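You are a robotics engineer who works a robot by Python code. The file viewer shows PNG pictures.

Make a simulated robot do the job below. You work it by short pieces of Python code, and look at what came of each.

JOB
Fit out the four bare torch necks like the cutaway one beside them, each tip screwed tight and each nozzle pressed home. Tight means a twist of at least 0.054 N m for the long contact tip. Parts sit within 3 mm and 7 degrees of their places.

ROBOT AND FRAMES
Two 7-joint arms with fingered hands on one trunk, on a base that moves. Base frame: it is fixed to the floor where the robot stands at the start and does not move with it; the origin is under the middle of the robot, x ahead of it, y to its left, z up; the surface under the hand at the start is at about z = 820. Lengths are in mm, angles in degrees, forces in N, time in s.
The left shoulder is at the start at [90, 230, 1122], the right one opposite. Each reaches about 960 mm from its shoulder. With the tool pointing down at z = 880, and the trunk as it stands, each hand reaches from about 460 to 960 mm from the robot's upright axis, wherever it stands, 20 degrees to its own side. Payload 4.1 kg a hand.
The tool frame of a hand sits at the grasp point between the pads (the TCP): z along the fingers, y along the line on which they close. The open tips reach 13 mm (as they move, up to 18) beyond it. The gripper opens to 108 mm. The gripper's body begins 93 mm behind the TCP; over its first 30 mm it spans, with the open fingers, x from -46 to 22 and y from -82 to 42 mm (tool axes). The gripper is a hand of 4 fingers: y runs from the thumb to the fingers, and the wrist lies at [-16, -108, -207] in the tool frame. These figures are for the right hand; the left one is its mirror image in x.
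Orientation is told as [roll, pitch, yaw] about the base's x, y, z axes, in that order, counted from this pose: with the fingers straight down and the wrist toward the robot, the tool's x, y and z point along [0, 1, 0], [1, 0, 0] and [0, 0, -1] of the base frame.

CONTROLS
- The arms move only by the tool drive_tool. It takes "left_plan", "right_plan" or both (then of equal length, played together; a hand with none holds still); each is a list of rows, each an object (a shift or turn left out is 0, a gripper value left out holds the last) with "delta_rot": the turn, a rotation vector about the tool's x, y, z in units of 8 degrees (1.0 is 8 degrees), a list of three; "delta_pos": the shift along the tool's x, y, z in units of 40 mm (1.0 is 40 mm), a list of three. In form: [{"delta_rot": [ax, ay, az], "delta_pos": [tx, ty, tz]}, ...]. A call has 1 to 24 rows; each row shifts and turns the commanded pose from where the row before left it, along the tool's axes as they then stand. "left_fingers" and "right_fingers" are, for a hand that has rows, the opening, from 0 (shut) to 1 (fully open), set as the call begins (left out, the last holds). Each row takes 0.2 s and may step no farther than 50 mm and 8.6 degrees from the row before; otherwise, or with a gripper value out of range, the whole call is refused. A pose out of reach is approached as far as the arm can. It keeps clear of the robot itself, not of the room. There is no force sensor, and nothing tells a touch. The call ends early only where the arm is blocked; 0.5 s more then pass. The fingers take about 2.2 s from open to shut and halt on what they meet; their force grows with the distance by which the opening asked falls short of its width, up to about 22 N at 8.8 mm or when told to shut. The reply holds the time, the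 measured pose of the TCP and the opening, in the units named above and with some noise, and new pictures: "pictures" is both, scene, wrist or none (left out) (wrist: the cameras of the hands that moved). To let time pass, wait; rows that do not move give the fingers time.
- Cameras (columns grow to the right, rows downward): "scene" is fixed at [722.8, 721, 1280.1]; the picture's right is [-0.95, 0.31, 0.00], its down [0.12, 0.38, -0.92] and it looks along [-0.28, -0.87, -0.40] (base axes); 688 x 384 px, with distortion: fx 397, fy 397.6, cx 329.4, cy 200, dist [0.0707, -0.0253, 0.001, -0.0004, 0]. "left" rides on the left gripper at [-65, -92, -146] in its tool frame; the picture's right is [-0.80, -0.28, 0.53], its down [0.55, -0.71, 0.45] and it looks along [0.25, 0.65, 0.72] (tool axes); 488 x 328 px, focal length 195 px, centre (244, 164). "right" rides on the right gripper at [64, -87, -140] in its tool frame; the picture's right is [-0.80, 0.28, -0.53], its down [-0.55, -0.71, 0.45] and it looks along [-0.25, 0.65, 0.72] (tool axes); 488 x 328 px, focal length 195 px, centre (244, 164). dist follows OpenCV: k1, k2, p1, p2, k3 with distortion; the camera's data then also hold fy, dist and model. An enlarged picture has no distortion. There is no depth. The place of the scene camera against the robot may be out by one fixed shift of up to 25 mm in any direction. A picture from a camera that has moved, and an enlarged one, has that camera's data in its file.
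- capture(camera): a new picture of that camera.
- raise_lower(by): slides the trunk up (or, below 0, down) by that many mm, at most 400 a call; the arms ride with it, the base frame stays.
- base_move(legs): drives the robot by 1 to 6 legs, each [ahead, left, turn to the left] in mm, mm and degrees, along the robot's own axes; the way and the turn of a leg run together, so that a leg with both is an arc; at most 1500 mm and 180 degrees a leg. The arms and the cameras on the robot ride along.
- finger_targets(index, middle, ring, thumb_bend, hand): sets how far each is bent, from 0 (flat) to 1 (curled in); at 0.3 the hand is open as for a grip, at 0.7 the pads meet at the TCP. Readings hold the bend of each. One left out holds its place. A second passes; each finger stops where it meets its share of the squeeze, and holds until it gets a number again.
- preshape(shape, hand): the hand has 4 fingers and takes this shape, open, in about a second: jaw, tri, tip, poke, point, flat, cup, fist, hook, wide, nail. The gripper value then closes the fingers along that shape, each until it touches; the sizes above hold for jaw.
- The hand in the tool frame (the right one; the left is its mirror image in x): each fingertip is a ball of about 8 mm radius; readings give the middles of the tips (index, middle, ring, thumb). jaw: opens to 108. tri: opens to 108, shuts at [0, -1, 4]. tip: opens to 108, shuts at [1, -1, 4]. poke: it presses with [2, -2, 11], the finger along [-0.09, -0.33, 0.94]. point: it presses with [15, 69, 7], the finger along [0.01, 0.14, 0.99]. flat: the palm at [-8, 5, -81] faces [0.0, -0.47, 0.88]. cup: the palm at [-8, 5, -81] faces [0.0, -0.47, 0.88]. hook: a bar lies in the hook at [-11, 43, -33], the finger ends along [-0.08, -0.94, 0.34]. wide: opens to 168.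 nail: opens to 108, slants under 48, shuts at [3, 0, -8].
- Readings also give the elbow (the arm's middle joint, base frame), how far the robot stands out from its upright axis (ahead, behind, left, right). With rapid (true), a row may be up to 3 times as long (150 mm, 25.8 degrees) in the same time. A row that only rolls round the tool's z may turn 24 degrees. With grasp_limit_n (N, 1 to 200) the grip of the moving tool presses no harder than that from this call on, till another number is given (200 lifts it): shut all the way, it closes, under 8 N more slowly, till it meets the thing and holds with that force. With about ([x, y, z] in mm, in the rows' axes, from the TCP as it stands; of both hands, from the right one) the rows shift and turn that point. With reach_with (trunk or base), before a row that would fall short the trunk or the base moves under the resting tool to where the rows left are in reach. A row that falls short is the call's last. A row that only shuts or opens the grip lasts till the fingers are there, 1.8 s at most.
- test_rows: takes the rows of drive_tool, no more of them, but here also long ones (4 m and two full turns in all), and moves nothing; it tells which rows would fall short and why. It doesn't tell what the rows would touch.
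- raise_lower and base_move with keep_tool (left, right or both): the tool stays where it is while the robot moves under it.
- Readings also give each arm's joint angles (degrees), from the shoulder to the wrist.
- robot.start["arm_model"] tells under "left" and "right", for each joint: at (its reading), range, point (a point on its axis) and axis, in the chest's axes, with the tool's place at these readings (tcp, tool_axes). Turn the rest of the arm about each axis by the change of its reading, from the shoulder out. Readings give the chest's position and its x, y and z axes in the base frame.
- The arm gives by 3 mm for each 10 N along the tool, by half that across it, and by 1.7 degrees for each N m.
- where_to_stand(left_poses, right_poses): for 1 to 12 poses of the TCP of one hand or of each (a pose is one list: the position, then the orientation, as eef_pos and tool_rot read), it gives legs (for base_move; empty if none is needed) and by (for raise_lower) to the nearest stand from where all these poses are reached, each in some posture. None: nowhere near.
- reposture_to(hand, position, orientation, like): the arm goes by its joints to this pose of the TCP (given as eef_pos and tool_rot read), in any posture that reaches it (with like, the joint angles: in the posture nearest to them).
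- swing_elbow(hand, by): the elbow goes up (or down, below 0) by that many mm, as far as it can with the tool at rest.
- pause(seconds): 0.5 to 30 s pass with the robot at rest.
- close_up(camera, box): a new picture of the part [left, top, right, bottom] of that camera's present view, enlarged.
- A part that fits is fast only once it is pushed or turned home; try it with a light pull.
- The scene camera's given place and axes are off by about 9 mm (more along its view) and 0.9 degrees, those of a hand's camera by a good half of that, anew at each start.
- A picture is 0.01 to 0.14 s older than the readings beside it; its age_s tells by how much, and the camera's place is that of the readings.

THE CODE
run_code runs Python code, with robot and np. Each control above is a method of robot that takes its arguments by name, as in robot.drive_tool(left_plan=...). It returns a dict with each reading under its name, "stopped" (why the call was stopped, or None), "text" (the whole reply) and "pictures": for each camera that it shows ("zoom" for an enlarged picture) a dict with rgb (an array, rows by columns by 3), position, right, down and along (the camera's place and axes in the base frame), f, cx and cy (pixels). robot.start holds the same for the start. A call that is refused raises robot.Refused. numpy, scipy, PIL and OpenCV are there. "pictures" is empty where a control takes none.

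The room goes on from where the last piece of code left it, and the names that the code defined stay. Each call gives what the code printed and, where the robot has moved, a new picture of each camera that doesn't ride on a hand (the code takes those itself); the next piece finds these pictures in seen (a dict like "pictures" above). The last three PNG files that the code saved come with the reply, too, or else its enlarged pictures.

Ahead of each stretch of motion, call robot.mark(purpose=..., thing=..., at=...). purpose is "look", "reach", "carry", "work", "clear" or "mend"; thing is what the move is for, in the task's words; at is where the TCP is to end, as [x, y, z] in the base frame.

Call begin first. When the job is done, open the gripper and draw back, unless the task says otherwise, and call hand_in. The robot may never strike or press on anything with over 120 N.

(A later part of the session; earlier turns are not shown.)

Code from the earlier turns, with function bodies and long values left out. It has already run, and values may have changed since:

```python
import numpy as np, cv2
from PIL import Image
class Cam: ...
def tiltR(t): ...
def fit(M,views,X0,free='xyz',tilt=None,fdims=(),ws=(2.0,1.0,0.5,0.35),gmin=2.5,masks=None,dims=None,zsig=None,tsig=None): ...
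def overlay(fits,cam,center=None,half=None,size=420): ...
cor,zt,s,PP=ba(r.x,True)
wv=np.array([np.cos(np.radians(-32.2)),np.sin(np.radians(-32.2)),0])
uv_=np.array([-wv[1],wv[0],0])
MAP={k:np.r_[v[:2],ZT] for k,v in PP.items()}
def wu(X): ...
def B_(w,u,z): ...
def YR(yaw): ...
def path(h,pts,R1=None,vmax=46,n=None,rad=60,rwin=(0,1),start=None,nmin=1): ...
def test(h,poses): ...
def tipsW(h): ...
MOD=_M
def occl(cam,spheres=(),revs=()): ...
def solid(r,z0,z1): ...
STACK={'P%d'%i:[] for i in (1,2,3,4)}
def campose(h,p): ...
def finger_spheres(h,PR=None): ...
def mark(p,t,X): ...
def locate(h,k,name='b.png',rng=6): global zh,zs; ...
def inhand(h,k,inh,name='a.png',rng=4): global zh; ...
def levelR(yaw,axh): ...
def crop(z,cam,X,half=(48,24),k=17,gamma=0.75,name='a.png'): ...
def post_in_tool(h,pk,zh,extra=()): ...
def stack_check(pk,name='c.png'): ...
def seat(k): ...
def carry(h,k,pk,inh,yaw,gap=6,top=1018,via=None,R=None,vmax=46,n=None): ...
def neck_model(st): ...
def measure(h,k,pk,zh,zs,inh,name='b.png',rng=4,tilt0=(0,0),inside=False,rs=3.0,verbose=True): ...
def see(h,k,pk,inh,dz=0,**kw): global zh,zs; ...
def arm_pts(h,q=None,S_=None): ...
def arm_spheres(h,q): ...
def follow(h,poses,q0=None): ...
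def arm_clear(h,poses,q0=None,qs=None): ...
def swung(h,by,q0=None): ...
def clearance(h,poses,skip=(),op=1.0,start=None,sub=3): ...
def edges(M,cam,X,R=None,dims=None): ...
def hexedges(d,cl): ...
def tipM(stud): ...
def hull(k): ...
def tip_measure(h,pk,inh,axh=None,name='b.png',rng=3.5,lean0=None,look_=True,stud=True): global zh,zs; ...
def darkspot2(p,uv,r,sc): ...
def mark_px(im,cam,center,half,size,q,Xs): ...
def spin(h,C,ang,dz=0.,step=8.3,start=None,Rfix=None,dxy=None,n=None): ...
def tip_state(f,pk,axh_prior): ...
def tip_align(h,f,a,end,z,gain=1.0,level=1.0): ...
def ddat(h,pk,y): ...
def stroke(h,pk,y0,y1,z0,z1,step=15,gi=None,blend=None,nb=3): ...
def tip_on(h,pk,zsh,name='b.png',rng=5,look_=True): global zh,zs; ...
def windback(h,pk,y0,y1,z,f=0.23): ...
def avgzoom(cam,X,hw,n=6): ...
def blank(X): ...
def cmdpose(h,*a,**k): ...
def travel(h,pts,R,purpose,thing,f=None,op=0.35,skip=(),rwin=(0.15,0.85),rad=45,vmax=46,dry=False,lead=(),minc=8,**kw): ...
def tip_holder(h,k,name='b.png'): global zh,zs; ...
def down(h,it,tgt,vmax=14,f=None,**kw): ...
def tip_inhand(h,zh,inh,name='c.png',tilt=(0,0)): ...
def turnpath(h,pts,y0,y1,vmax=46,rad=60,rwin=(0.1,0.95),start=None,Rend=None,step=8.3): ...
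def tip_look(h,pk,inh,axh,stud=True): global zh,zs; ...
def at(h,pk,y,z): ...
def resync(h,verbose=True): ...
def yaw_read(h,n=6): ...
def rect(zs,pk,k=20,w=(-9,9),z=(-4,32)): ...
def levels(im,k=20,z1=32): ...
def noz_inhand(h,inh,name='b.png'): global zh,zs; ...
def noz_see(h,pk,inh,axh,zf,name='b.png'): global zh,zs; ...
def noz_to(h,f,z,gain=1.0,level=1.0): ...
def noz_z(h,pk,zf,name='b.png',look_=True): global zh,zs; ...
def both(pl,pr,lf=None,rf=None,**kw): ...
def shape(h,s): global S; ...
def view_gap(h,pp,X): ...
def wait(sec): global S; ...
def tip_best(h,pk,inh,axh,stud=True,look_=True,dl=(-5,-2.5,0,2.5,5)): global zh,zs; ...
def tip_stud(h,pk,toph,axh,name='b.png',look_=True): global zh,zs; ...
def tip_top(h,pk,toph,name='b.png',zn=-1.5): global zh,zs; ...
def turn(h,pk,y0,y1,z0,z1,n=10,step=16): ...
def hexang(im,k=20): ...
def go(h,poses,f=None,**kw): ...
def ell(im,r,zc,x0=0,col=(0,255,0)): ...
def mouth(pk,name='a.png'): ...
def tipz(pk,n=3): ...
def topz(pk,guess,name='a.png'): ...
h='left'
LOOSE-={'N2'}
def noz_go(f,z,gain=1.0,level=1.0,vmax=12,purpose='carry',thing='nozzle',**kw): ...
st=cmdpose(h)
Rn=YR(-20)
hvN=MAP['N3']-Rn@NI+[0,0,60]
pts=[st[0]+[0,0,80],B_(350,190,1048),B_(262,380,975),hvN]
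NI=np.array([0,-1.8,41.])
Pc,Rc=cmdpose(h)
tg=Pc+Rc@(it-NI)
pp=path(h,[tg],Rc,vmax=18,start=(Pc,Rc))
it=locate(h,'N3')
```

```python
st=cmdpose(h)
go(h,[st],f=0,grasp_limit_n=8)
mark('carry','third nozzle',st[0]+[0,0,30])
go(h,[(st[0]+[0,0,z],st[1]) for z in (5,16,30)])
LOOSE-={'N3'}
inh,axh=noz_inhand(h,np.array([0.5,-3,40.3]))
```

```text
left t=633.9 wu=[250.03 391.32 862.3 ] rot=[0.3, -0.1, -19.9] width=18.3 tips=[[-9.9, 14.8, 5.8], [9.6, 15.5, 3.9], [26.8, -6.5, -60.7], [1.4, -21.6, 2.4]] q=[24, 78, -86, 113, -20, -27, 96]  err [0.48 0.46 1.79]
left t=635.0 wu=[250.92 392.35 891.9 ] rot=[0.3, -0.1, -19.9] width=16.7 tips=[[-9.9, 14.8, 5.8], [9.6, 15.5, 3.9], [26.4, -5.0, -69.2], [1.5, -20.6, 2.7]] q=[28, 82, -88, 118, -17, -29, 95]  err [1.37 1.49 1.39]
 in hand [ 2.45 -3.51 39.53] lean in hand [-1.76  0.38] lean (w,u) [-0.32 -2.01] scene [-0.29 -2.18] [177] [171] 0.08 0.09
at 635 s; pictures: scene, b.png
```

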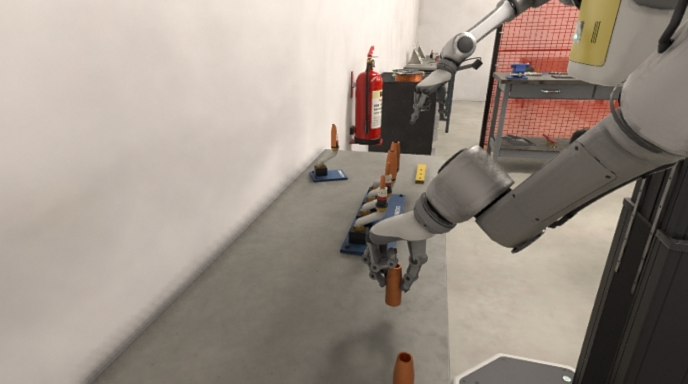

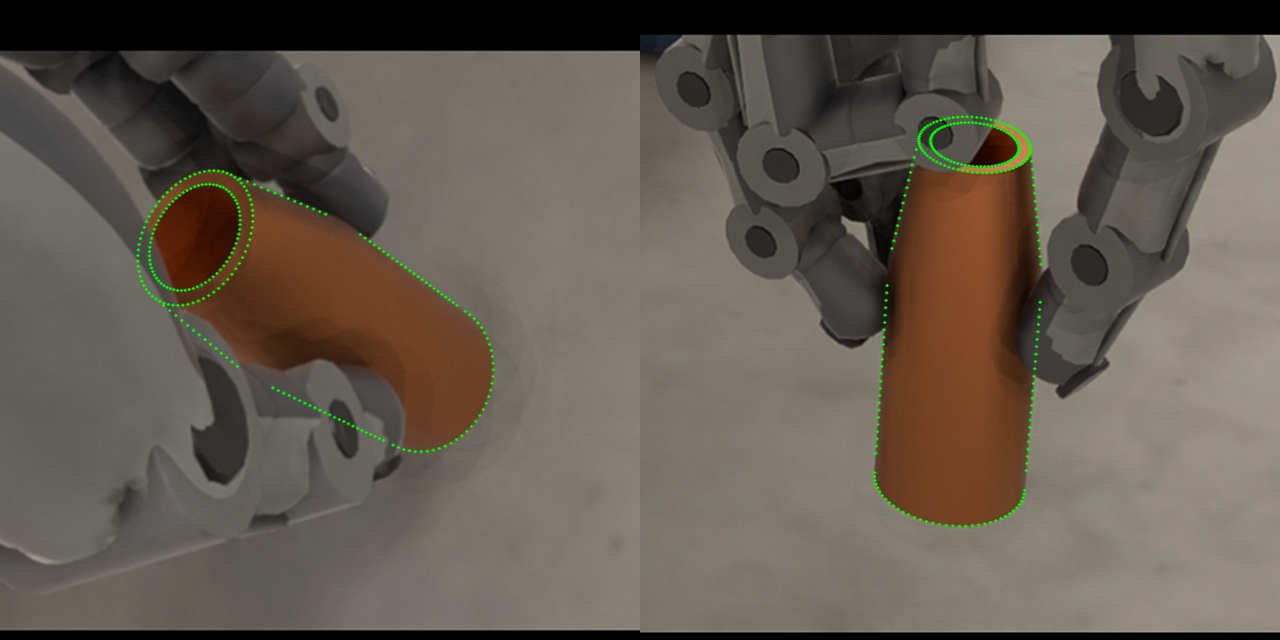

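```python
pk='P3';st=cmdpose(h)
Rl=levelR(-20,axh);hv=MAP[pk]+[0,0,39]-Rl@inh
pts=[B_(275,370,990),B_(355,170,1070),hv]
pp=path(h,pts,Rl,rad=60,start=st);dn=[(hv+[0,0,-z],Rl) for z in (30,60,90)]
print(np.round(np.max(follow(h,pp+dn),0)),test(h,pp+dn).split('\n')[0],clearance(h,pp+dn,skip=(pk,),op=0.42,start=st),view_gap(h,pp,MAP[pk]+[0,0,60]),view_gap(h,pp+dn,MAP[pk]))
def held_gap(pp,st,inh):
    P=[st]+pp;out={}
    for a,b in zip(P[:-1],P[1:]):
        for t in np.linspace(0,1,8):
            F=(a[0]+a[1]@inh)*(1-t)+(b[0]+b[1]@inh)*t
            for q in STACK:
                top=32 if 'N' in STACK[q] else 29.5;r=14 if 'N' in STACK[q] else 7
                d=F-MAP[q];g=max(np.linalg.norm(d[:2])-14-r,d[2]-top);out[q]=min(out.get(q,1e9),round(g,1))
    return out
print(held_gap(pp,st,inh))
```

```text
[ 67.  87. -89. 137.  25. -29.  97.] every row is in reach [('P3n', (29.2, 34)), ('P4', (45.3, 34)), ('P2', (50.1, 3)), ('P2n', (65.5, 0)), ('arm:P4', (134.1, 0))] (100.0, array([ 67.,  45., -93., 135.,  23., -77.,  96.])) (80.0, array([ 59.,  41., -98., 125.,  12., -72.,  97.]))
{'P1': np.float64(152.2), 'P2': np.float64(62.1), 'P3': np.float64(9.5), 'P4': np.float64(19.9)}
at 635 s; pictures: scene
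```

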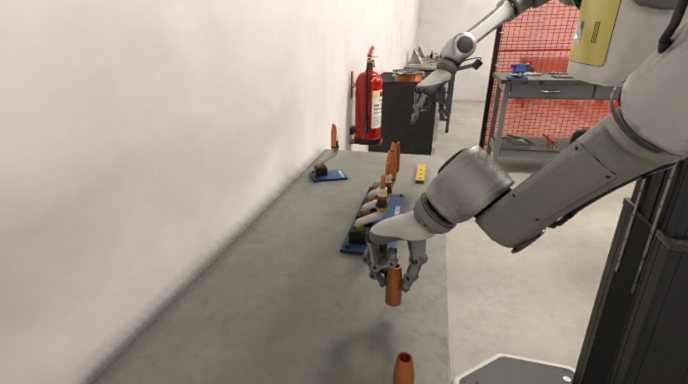

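```python
hv=MAP[pk]+[0,0,38]-Rl@inh
pts=[B_(275,370,995),B_(355,175,1078),hv+[0,0,18],hv]
pp=path(h,pts,Rl,rad=50,start=st);print(held_gap(pp,st,inh),np.round(np.max(follow(h,pp),0)))
ok=travel(h,pts,Rl,'carry','third nozzle',op=0.2,skip=(pk,),rad=50)
f=noz_see(h,pk,inh,axh,37)
```

```text
{'P1': np.float64(152.2), 'P2': np.float64(62.1), 'P3': np.float64(8.5), 'P4': np.float64(28.6)} [ 69.  88. -89. 137.  26. -29.  97.]
rows 13 clear [('P4', (57.4, 34)), ('P2', (64.6, 0)), ('P3n', (117.6, 34)), ('N4', (131.1, 41))] every row is in reach
left t=638.0 wu=[ 304.18   62.5  1049.8 ] rot=[-1.6, -0.4, -20.2] width=17.4 tips=[[-10.1, 14.0, 4.2], [9.6, 16.2, 3.5], [27.1, -4.8, -70.7], [1.5, -20.6, 2.7]] q=[67, 45, -94, 136, 22, -78, 97]  err [-3.74 -0.3   0.38]
 foot-neck [-2.37 -1.08 36.59] lean [0.68 0.86] hand [0.68 0.86] scene [ 0.82 -0.42] rms 0.09 0.25 [172] [158] 
 in hand [ 1.74 -3.76 39.43] gap 0.48 single [-1.84 -1.08 36.73] neck [-0.64 -0.25  1.62] 0.23 [259]
at 638 s; pictures: scene, b.png
```

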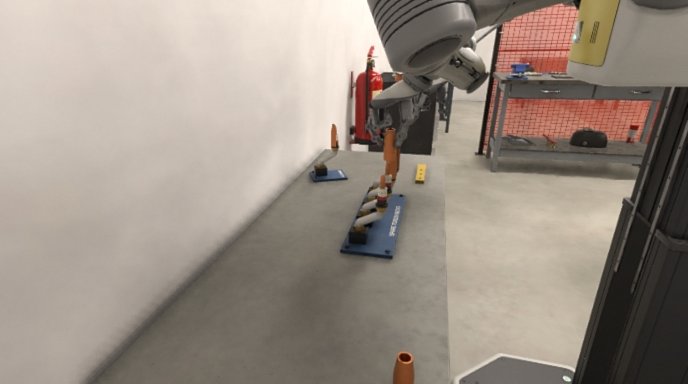

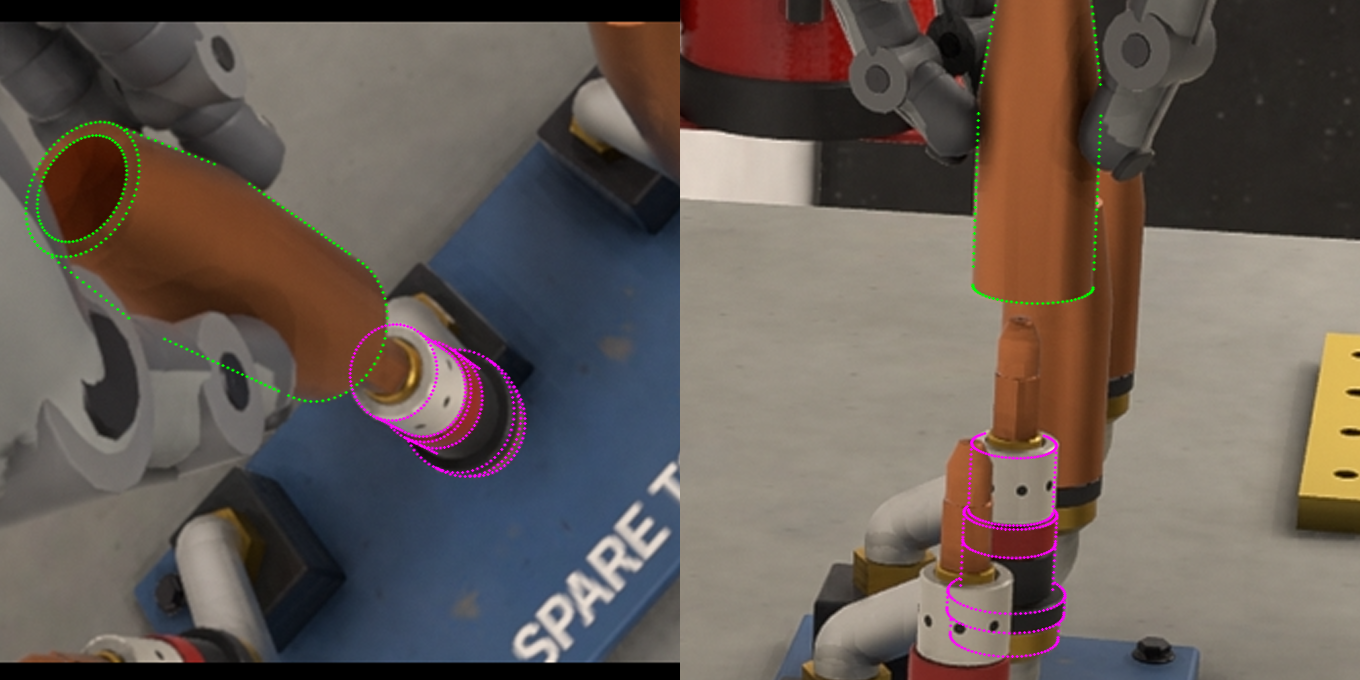

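```python
g=dict(f);g['off']=f['off']-wv*(f['off']@wv)+wv*0.2
noz_go(g,2.0,thing='third nozzle')
f=noz_see(h,pk,f['inh'],f['axh'],2.0)
```

```text
left t=639.3 wu=[ 307.37   63.45 1015.4 ] rot=[-0.6, -0.8, -20.3] width=17.9 tips=[[-8.9, 14.5, 4.5], [9.6, 16.2, 3.5], [27.1, -4.8, -70.7], [1.5, -20.6, 2.7]] q=[64, 44, -97, 132, 17, -77, 97]  err [0.11 0.15 0.56]
 foot-neck [-0.17  0.76  2.29] lean [-0.34 -0.46] hand [-0.67 -0.5 ] scene [-0.06 -2.67] rms 0.1 0.24 [172] [224] 
 in hand [ 2.42 -3.7  39.55] gap 0.64 single [0.53 0.76 2.45] neck [-0.28 -0.63  1.9 ] 0.2 [214]
at 639 s; pictures: scene, b.png
```

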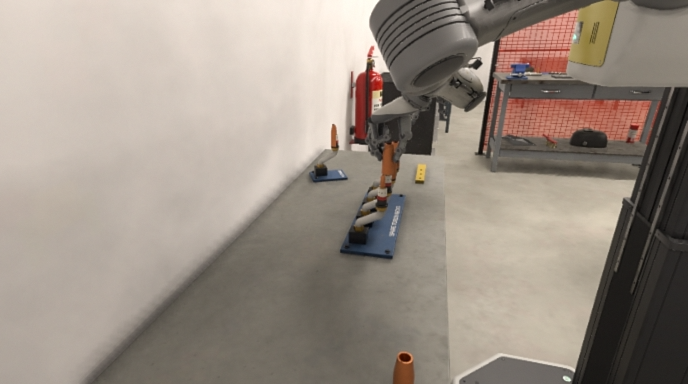

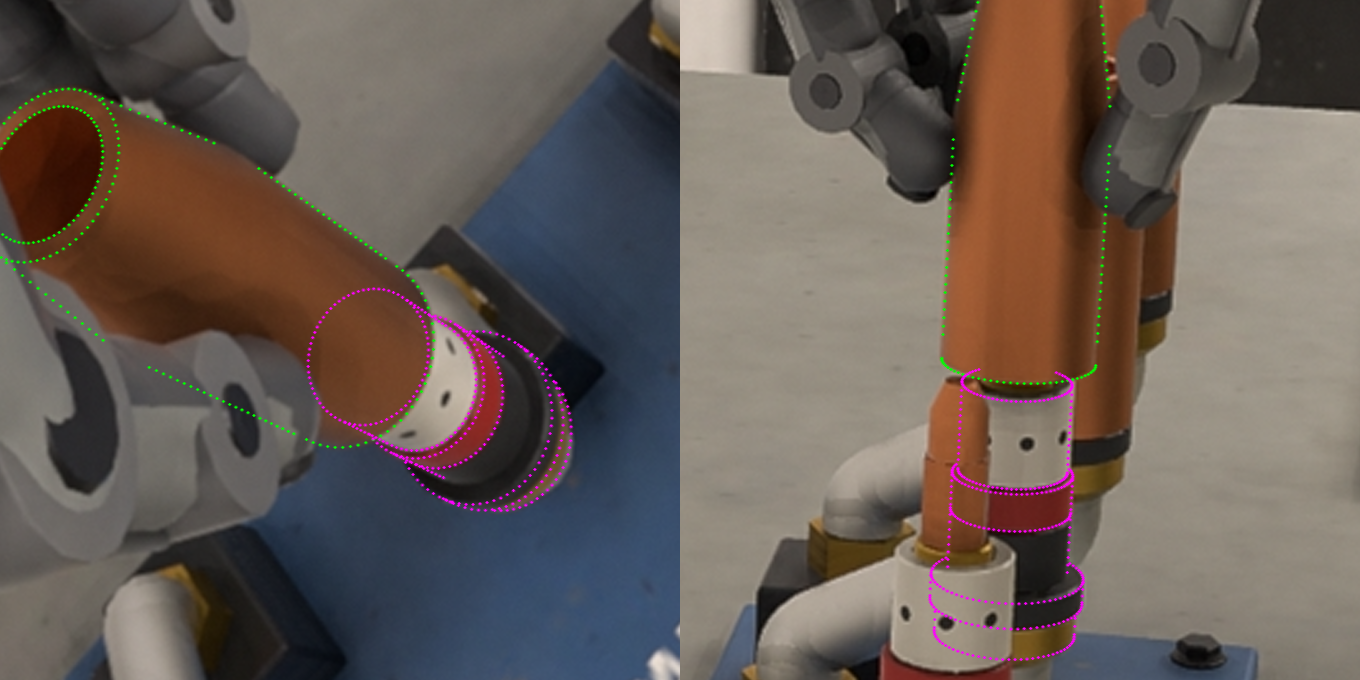

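```python
st=cmdpose(h);d=-0.6*uv_
pp=[(st[0]+d+[0,0,-z],st[1]) for z in (2,6,11,16,19)]
mark('carry','third nozzle',pp[-1][0]);go(h,pp)
f=noz_see(h,pk,f['inh'],f['axh'],-16.5)
```

```text
left t=640.8 wu=[306.72  63.16 997.8 ] rot=[-0.6, -0.8, -20.3] width=16.9 tips=[[-9.6, 13.9, 5.4], [9.6, 14.9, 3.5], [27.1, -4.8, -70.7], [1.5, -20.6, 2.7]] q=[62, 43, -97, 130, 14, -76, 97]  err [-0.53  0.47  1.96]
 foot-neck [ -0.22  -0.23 -16.38] lean [-0.55 -0.07] hand [-0.77 -0.1 ] scene [-0.35 -1.71] rms 0.11 0.26 [167] [203] 
 in hand [ 1.98 -3.82 39.39] gap 0.43 single [  0.27  -0.24 -16.22] neck [0.19 0.13 1.84] 0.19 [126]
at 641 s; pictures: scene, b.png
```

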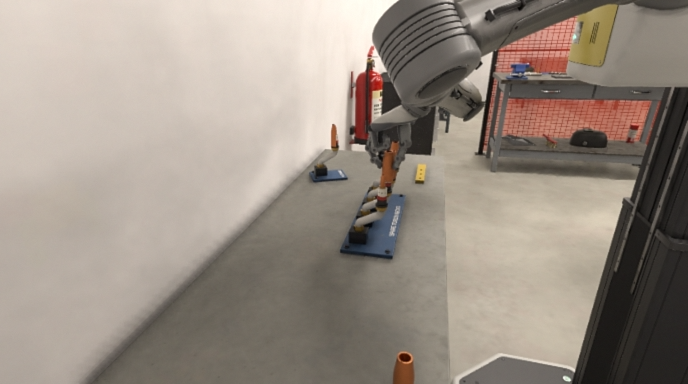

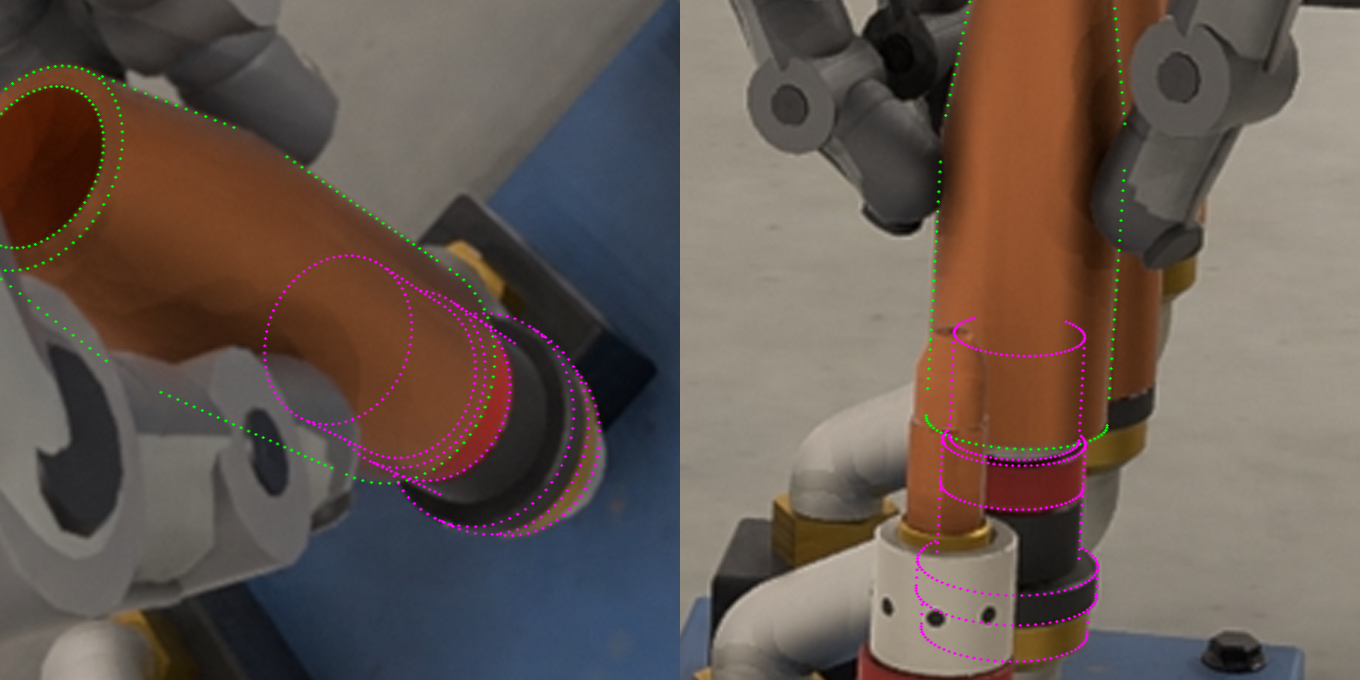

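```python
st=cmdpose(h)
pp=[(st[0]+[0,0,-z],st[1]) for z in (2.5,6,10,13)]
mark('carry','third nozzle',pp[-1][0]);go(h,pp)
f=noz_see(h,pk,f['inh'],f['axh'],-28)
```

```text
left t=642.1 wu=[306.71  62.8  985.  ] rot=[-0.6, -0.9, -20.3] width=17.8 tips=[[-9.6, 13.9, 5.4], [9.6, 14.9, 3.5], [27.1, -4.8, -70.7], [1.5, -20.6, 2.7]] q=[61, 42, -98, 128, 13, -75, 97]  err [-0.54  0.1   2.16]
 foot-neck [  0.7   -2.17 -28.69] lean [-1.61  0.26] hand [-1.64  0.26] scene [-1.17 -3.74] rms 0.15 0.27 [138] [193] 
 in hand [ 1.08 -2.75 39.08] gap 0.39 single [  1.1   -2.18 -28.49] neck [ 0.49 -0.84  2.32] 0.15 [94]
at 642 s; pictures: scene, b.png
```

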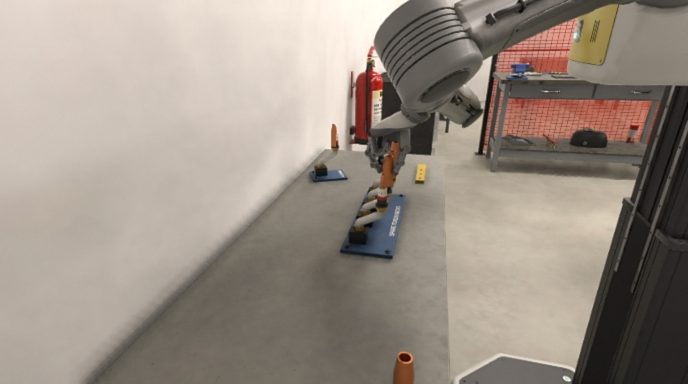

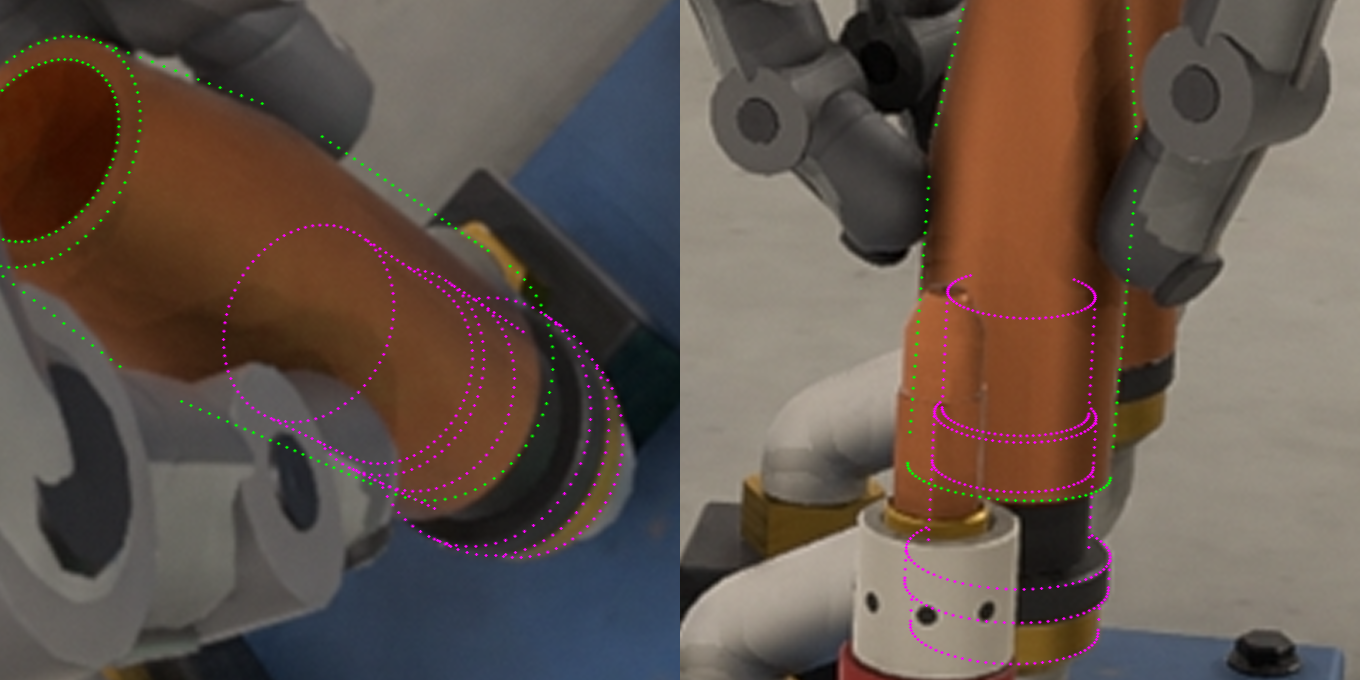

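```python
def noz_refit(h,pk,inh,axh,name='c.png',z=None):
    z=z or avgzoom(h,MAP[pk]+[0,0,-5],(84,56),n=3)
    P,R=campose(h,z);ch=Cam(z,cor[h]);sp=finger_spheres(h,(P,R));M=MOD['N'];mh=occl(ch,sp);best=None
    C=inh+axh*38
    for dx in (-2,0,2):
        for dy in (-2,0,2):
            a=axh+np.radians([dx,dy,0]);a/=np.linalg.norm(a);X0=P+R@(C-a*38);a0=R@a;t0=np.degrees([-a0[1],a0[0]])
            f1=fit(M,[ch],X0,free='xyzt',ws=(1.2,0.8,0.5,0.35),masks=[mh],zsig=0.4,tilt=t0,tsig=2.5,gmin=1.5)
            sc=f1['n'][0]*(1-2*min(f1['rms'],0.4))
            if best is None or sc>best[0]: best=(sc,f1)
    f1=best[1];a1=tiltR(f1['tilt'])[:,2]
    NM=neck_model(STACK[pk]);mn=occl(ch,sp,[(solid(14.3,-0.5,72),f1['X'],tiltR(f1['tilt']))])
    X=ch.onz(*ch.proj(MAP[pk]+f['dd']),MAP[pk][2]+2.0)
    fn=fit(NM,[ch],X,free='xy',ws=(1.5,1.0,0.6,0.4,0.3),masks=[mn],gmin=1.5);fn['col']=(255,0,255)
    Image.fromarray(overlay([f1,fn],ch,center=MAP[pk]+[0,0,-12],half=48,size=800)).save(name)
    print(' hand view: foot-neck',wu(f1['X']-fn['X']),'lean',np.degrees(wu(a1)[:2]),'in hand',R.T@(f1['X']-P),f1['n'],round(f1['rms'],2),fn['n'],round(fn['rms'],2))
    return f1,fn,R.T@(f1['X']-P),R.T@a1
f1,fn,inh2,axh2=noz_refit(h,pk,np.array([1.98,-3.82,39.39]),cmdpose(h)[1].T@np.array([0,0,1.]))
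print(noz_z(h,pk,-28))
```

```text
hand view: foot-neck [  0.47   0.4  -27.64] lean [-1.57 -1.89] in hand [ 3.37 -4.14 38.49] [176] 0.11 [92] 0.15
 foot-neck [  0.58  -0.   -28.12] lean w -1.36 [185] 0.31
-28.11687021584521
at 642 s; pictures: c.png, b.png
```

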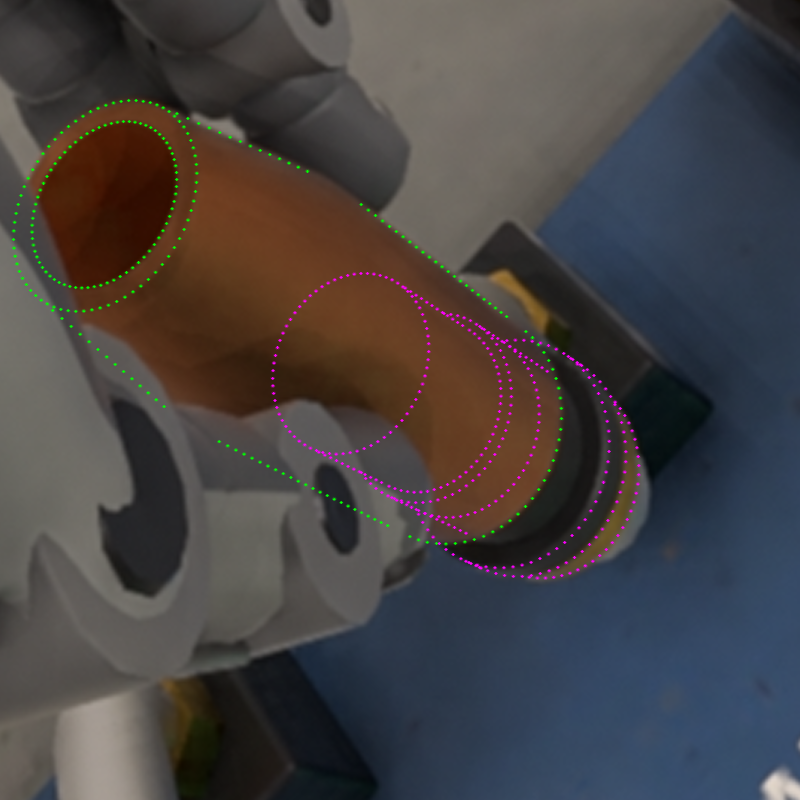

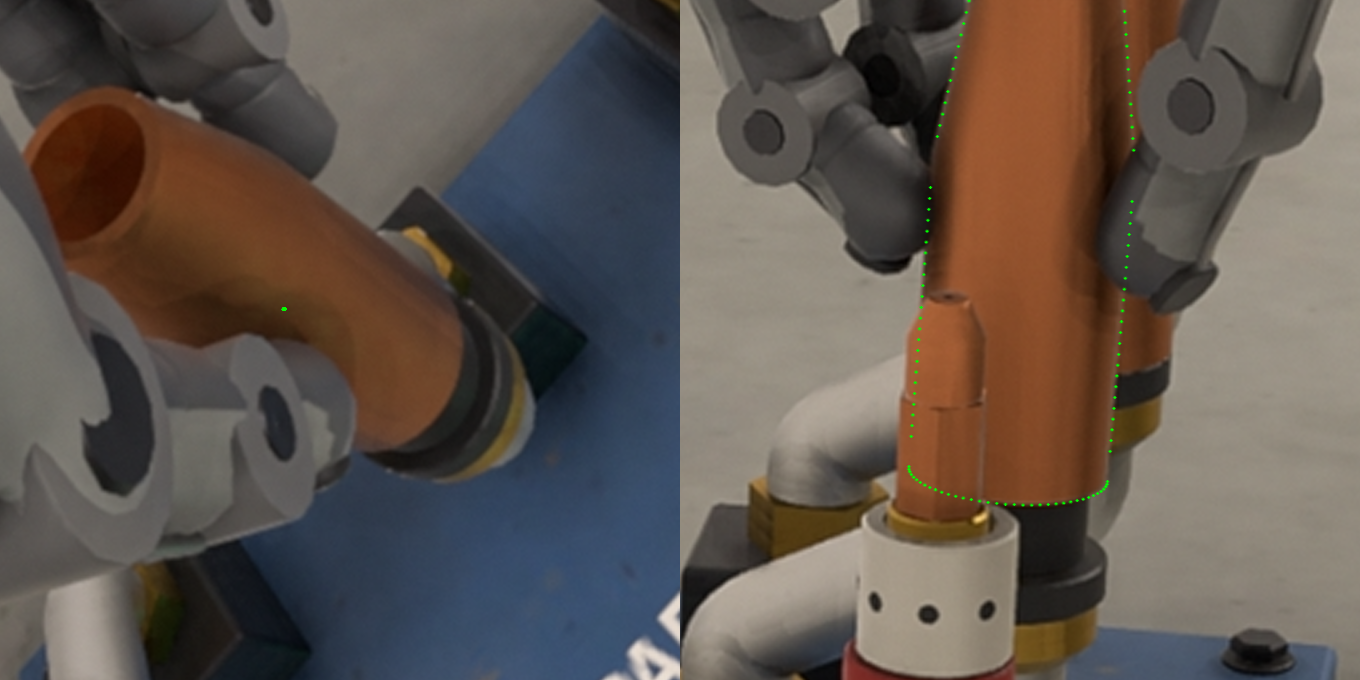

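```python
Pc,Rc=cmdpose(h)
ax=np.array([0,0,1.])+np.radians(-1.4)*wv+np.radians(-1.9)*uv_;ax/=np.linalg.norm(ax)
g=dict(inh=inh2,ax=ax,off=0.5*wv+0.4*uv_+[0,0,-28.])
t=noz_to(h,g,-28,0.5,0.7);print(wu(t[0]-Pc))
pp=[(t[0]+[0,0,0.3],t[1]),(t[0]+[0,0,0],t[1])]+[(t[0]+0.07*z*wv+[0,0,-z],t[1]) for z in (2,4.5,7,9.5,12)]
mark('work','press the third nozzle home',pp[-1][0]);go(h,pp,f=0,grasp_limit_n=16)
print(noz_z(h,pk,-34))
f1,fn,inh2,axh2=noz_refit(h,pk,inh2,cmdpose(h)[1].T@np.array([0,0,1.]))
```

```text
[0.41 0.7  0.03]
left t=644.1 wu=[308.44  62.11 978.2 ] rot=[-2.1, -0.4, -20.3] width=17.4 tips=[[-9.9, 12.8, 5.4], [9.4, 15.3, 2.9], [27.1, -4.8, -70.7], [1.5, -20.6, 2.7]] q=[60, 42, -98, 127, 13, -72, 97]  err [-0.06 -1.27  7.33]
 foot-neck [  0.3   -0.   -33.06] lean w 0.84 [183] 0.33
-33.05972931964118
 hand view: foot-neck [ -0.     0.33 -32.63] lean [ 0.51 -2.51] in hand [ 3.96 -5.18 36.83] [178] 0.11 [86] 0.16
at 644 s; pictures: scene, b.png, c.png
```

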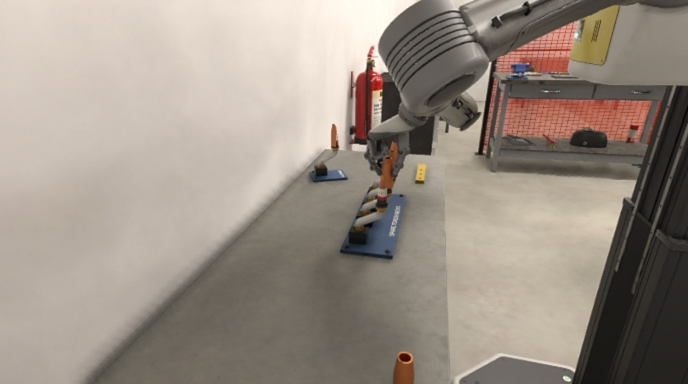

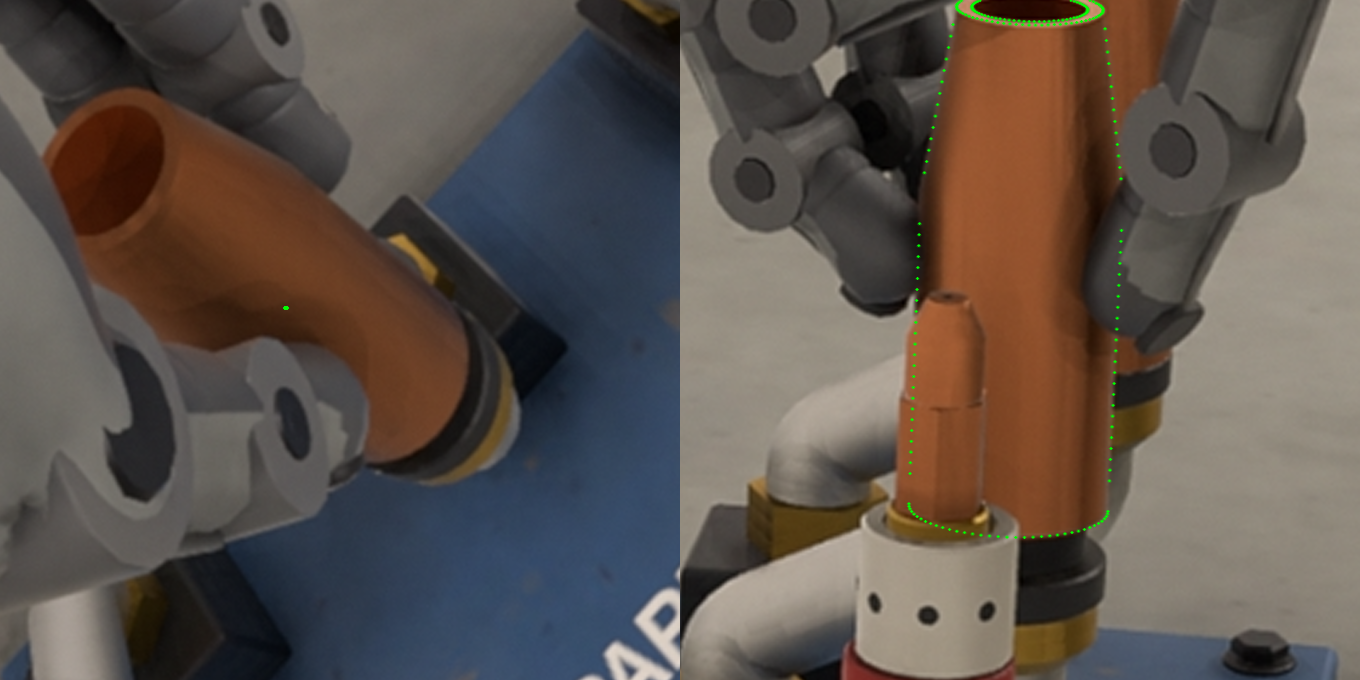

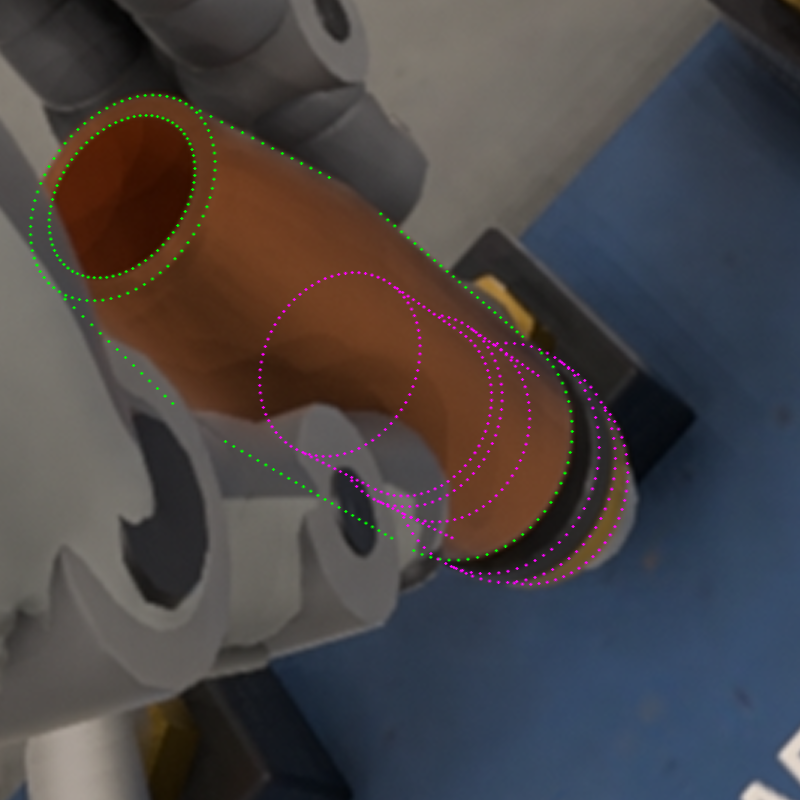

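```python
st=cmdpose(h);d=1.7*uv_-0.2*wv
pp=[st]+[(st[0]+d*min(1,z/2)+[0,0,-z],st[1]) for z in (1,3,5.2,7.4,9.5)]
mark('work','press the third nozzle home',pp[-1][0]);go(h,pp,f=0,grasp_limit_n=200)
print(noz_z(h,pk,-39))
f1,fn,inh2,axh2=noz_refit(h,pk,inh2,axh2)
```

```text
left t=645.8 wu=[308.59  63.39 970.  ] rot=[-2.2, -0.5, -20.3] width=17.2 tips=[[-10.4, 12.5, 4.2], [9.8, 14.4, 2.6], [27.1, -4.8, -70.7], [1.0, -20.6, 3.6]] q=[59, 42, -98, 126, 12, -71, 96]  err [ 0.28 -1.7   8.63]
 foot-neck [  1.24  -0.   -39.87] lean w 0.24 [172] 0.21
-39.86959552657299
 hand view: foot-neck [  0.1    0.03 -39.78] lean [0.78 0.05] in hand [ 2.4  -4.68 36.09] [157] 0.14 [54] 0.17
at 646 s; pictures: scene, b.png, c.png
```

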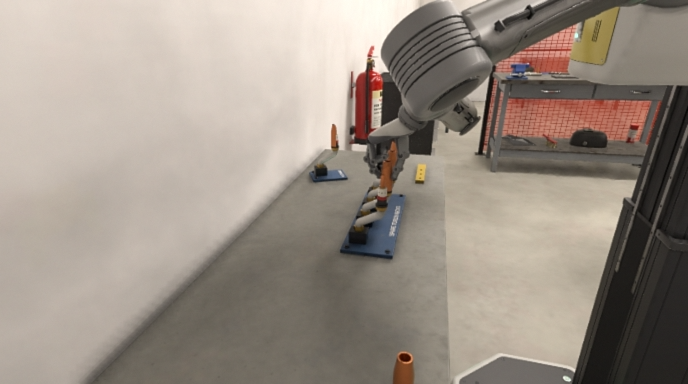

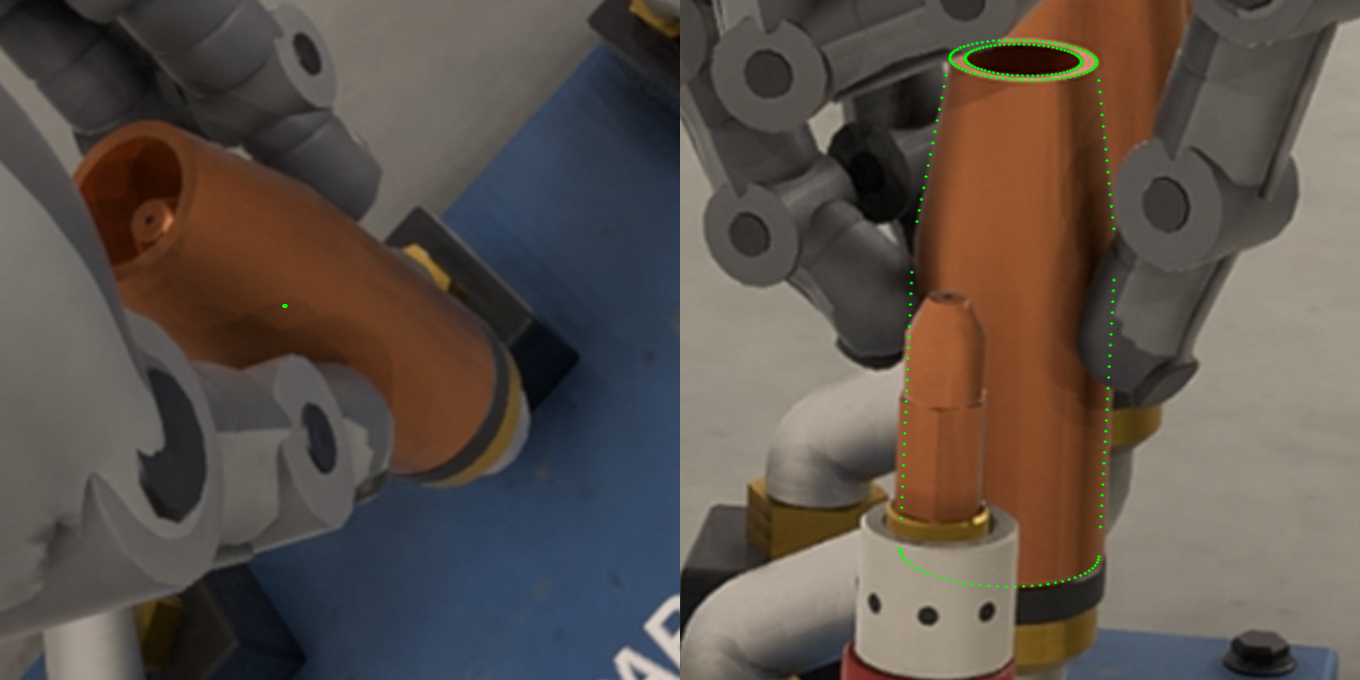

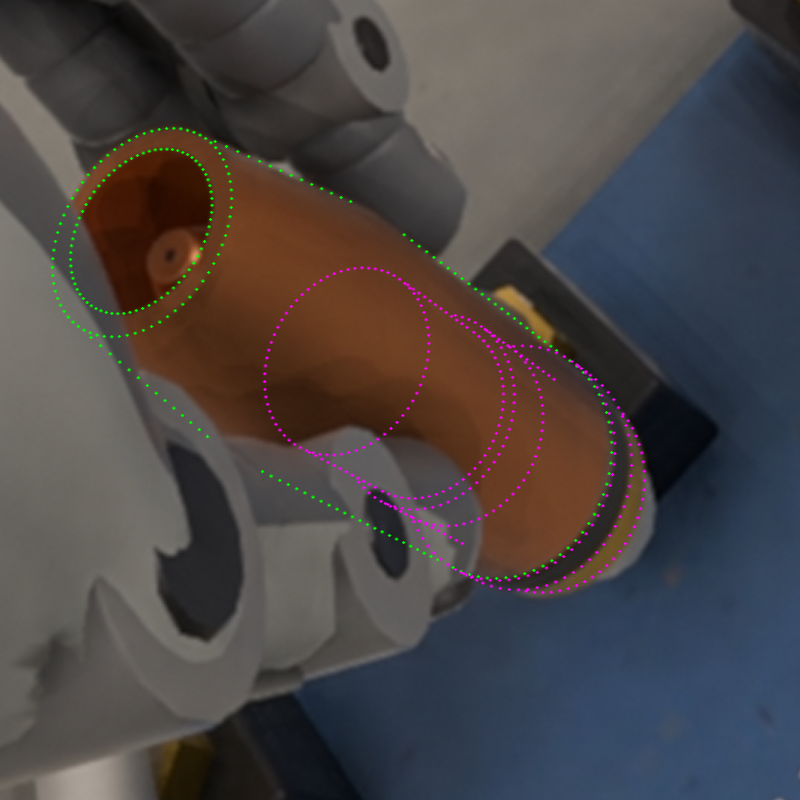

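```python
st=cmdpose(h);d=-0.9*wv-1.0*uv_
pp=[(st[0]+d*0.5+[0,0,4],st[1]),(st[0]+d+[0,0,7.5],st[1]),(st[0]+d+[0,0,7.5],st[1]),(st[0]+d+[0,0,9.7],st[1]),(st[0]+d+[0,0,11.5],st[1])]
mark('work','try the third nozzle with a light pull',pp[-1][0]);go(h,pp,f=0,grasp_limit_n=3)
print(noz_z(h,pk,-39))
```

```text
left t=647.3 wu=[308.09  63.43 972.8 ] rot=[-2.1, -0.3, -20.2] width=16.8 tips=[[-9.5, 13.7, 5.3], [10.4, 16.4, 3.9], [27.3, -5.5, -66.9], [1.5, -22.4, 4.3]] q=[60, 42, -98, 127, 12, -72, 97]  err [ 0.68 -0.66 -0.07]
 foot-neck [  0.27  -0.   -39.93] lean w 0.64 [166] 0.23
-39.927121240602105
at 647 s; pictures: scene, b.png
```

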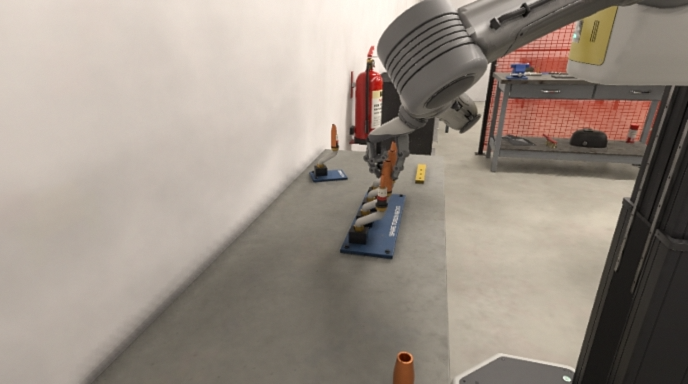

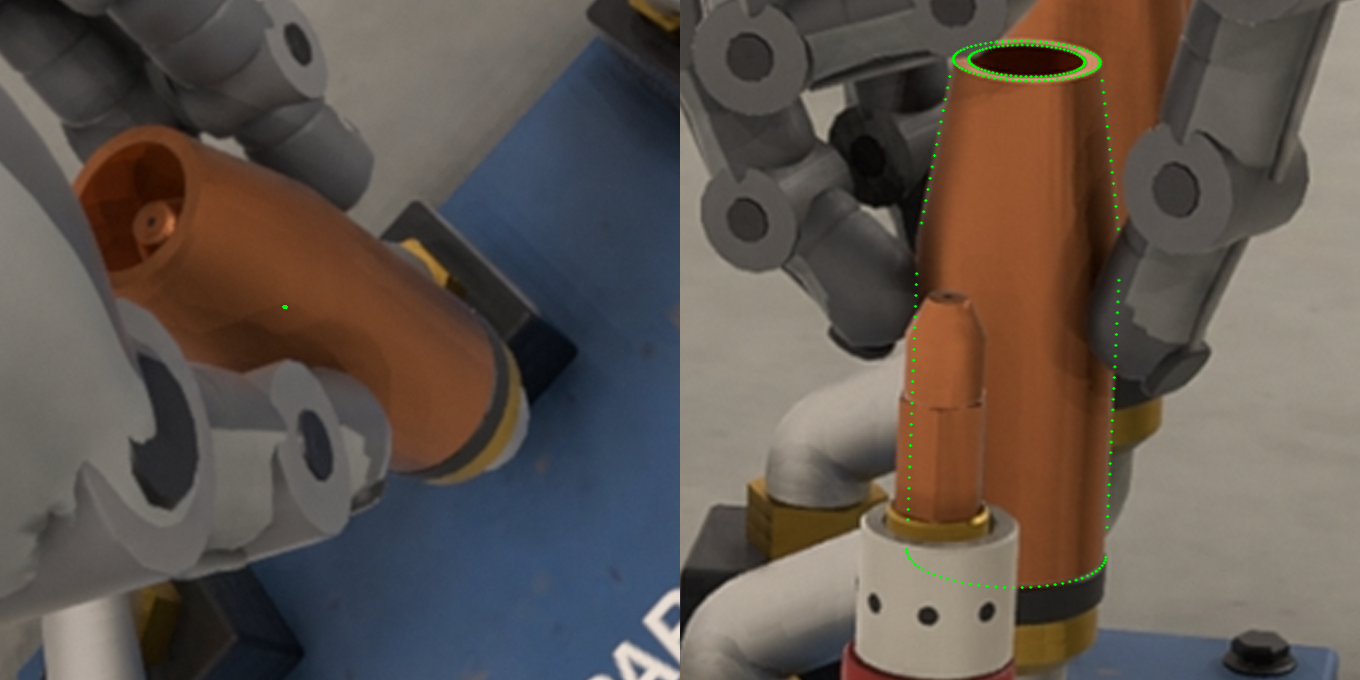

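```python
STACK['P3'].append('N');st=cmdpose(h)
for yaw in (-20,0,15):
    Rn=YR(yaw);hvN=MAP['N4']-Rn@NI+[0,0,60]
    pts=[st[0]+[0,0,82],B_(345,240,1045),B_(232,545,975),hvN]
    pp=[st]+path(h,pts,Rn,rad=45,start=st,rwin=(0.15,1))
    dn=[(hvN+[0,0,-z],Rn) for z in (30,60)]
    print(yaw,len(pp),test(h,pp+dn).split('\n')[0][:200],clearance(h,pp+dn,skip=('P3','N4'),op=0.45,start=st)[:4],np.round(follow(h,pp+dn)[-1]),np.round(np.max(follow(h,pp+dn),0)))
print([ (np.round(wu(p[0]-st[0]))).tolist() for p in pp[:6]])
```

```text
-20 18 every row is in reach [('P4', (32.7, 34)), ('P3n', (41.7, 34)), ('P2', (51.2, 3)), ('P2n', (73.4, 0))] [-10.  81. -44.  93. -32.   5.  98.] [ 66. 100. -40. 137.  21.   5. 107.]
0 18 every row is in reach [('P4', (32.7, 34)), ('P3n', (41.7, 34)), ('P2', (51.2, 3)), ('P2n', (73.4, 0))] [ 12.  89. -76.  97. -48. -16. 140.] [ 66. 101. -76. 137.  21. -16. 140.]
15 18 every row is in reach [('P4', (32.7, 34)), ('P3n', (41.7, 34)), ('P2', (51.2, 3)), ('P2n', (73.4, 0))] [ 21.  89. -90. 105. -28. -31. 136.] [ 66. 101. -90. 137.  21. -31. 136.]
[[0.0, 0.0, 0.0], [0.0, 0.0, 14.0], [0.0, 0.0, 45.0], [5.0, 24.0, 78.0], [14.0, 67.0, 78.0], [23.0, 109.0, 76.0]]
at 647 s; pictures: scene
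```

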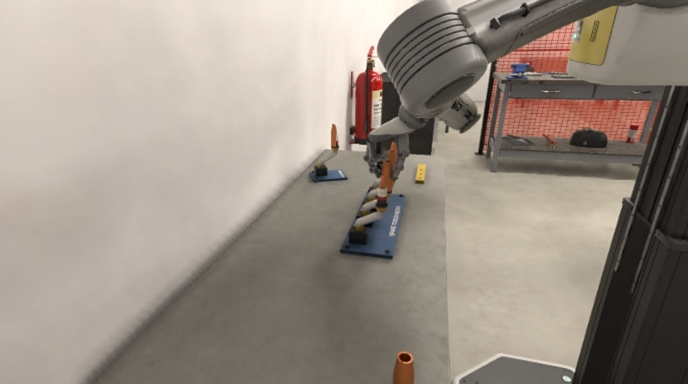

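```python
ok=travel(h,pts,Rn,'reach','last nozzle',f=0.44,op=0.45,skip=('P3','N4'),lead=[st],rad=45,rwin=(0.15,1))
it=locate(h,'N4');print(it)
```

```text
rows 18 clear [('P4', (32.7, 34)), ('P3n', (41.7, 34)), ('P2', (51.2, 3)), ('P2n', (73.4, 0))] every row is in reach
left t=652.8 wu=[218.06 566.89 923.4 ] rot=[0.0, -0.1, 14.8] width=48.1 tips=[[-9.2, 30.5, 3.8], [9.8, 31.6, 3.7], [26.9, -7.5, -60.2], [3.0, -32.4, 2.9]] q=[25, 97, -91, 113, -24, -31, 132]  err [-0.32  1.64  1.07]
part in tool [ -2.71  -3.12 100.41] on plane [ -2.15  -2.37 102.47] rms 0.11 [240] vs map [ 2.18 -1.7   2.06]
[ -2.49  -2.82 101.23]
at 653 s; pictures: scene, b.png
```

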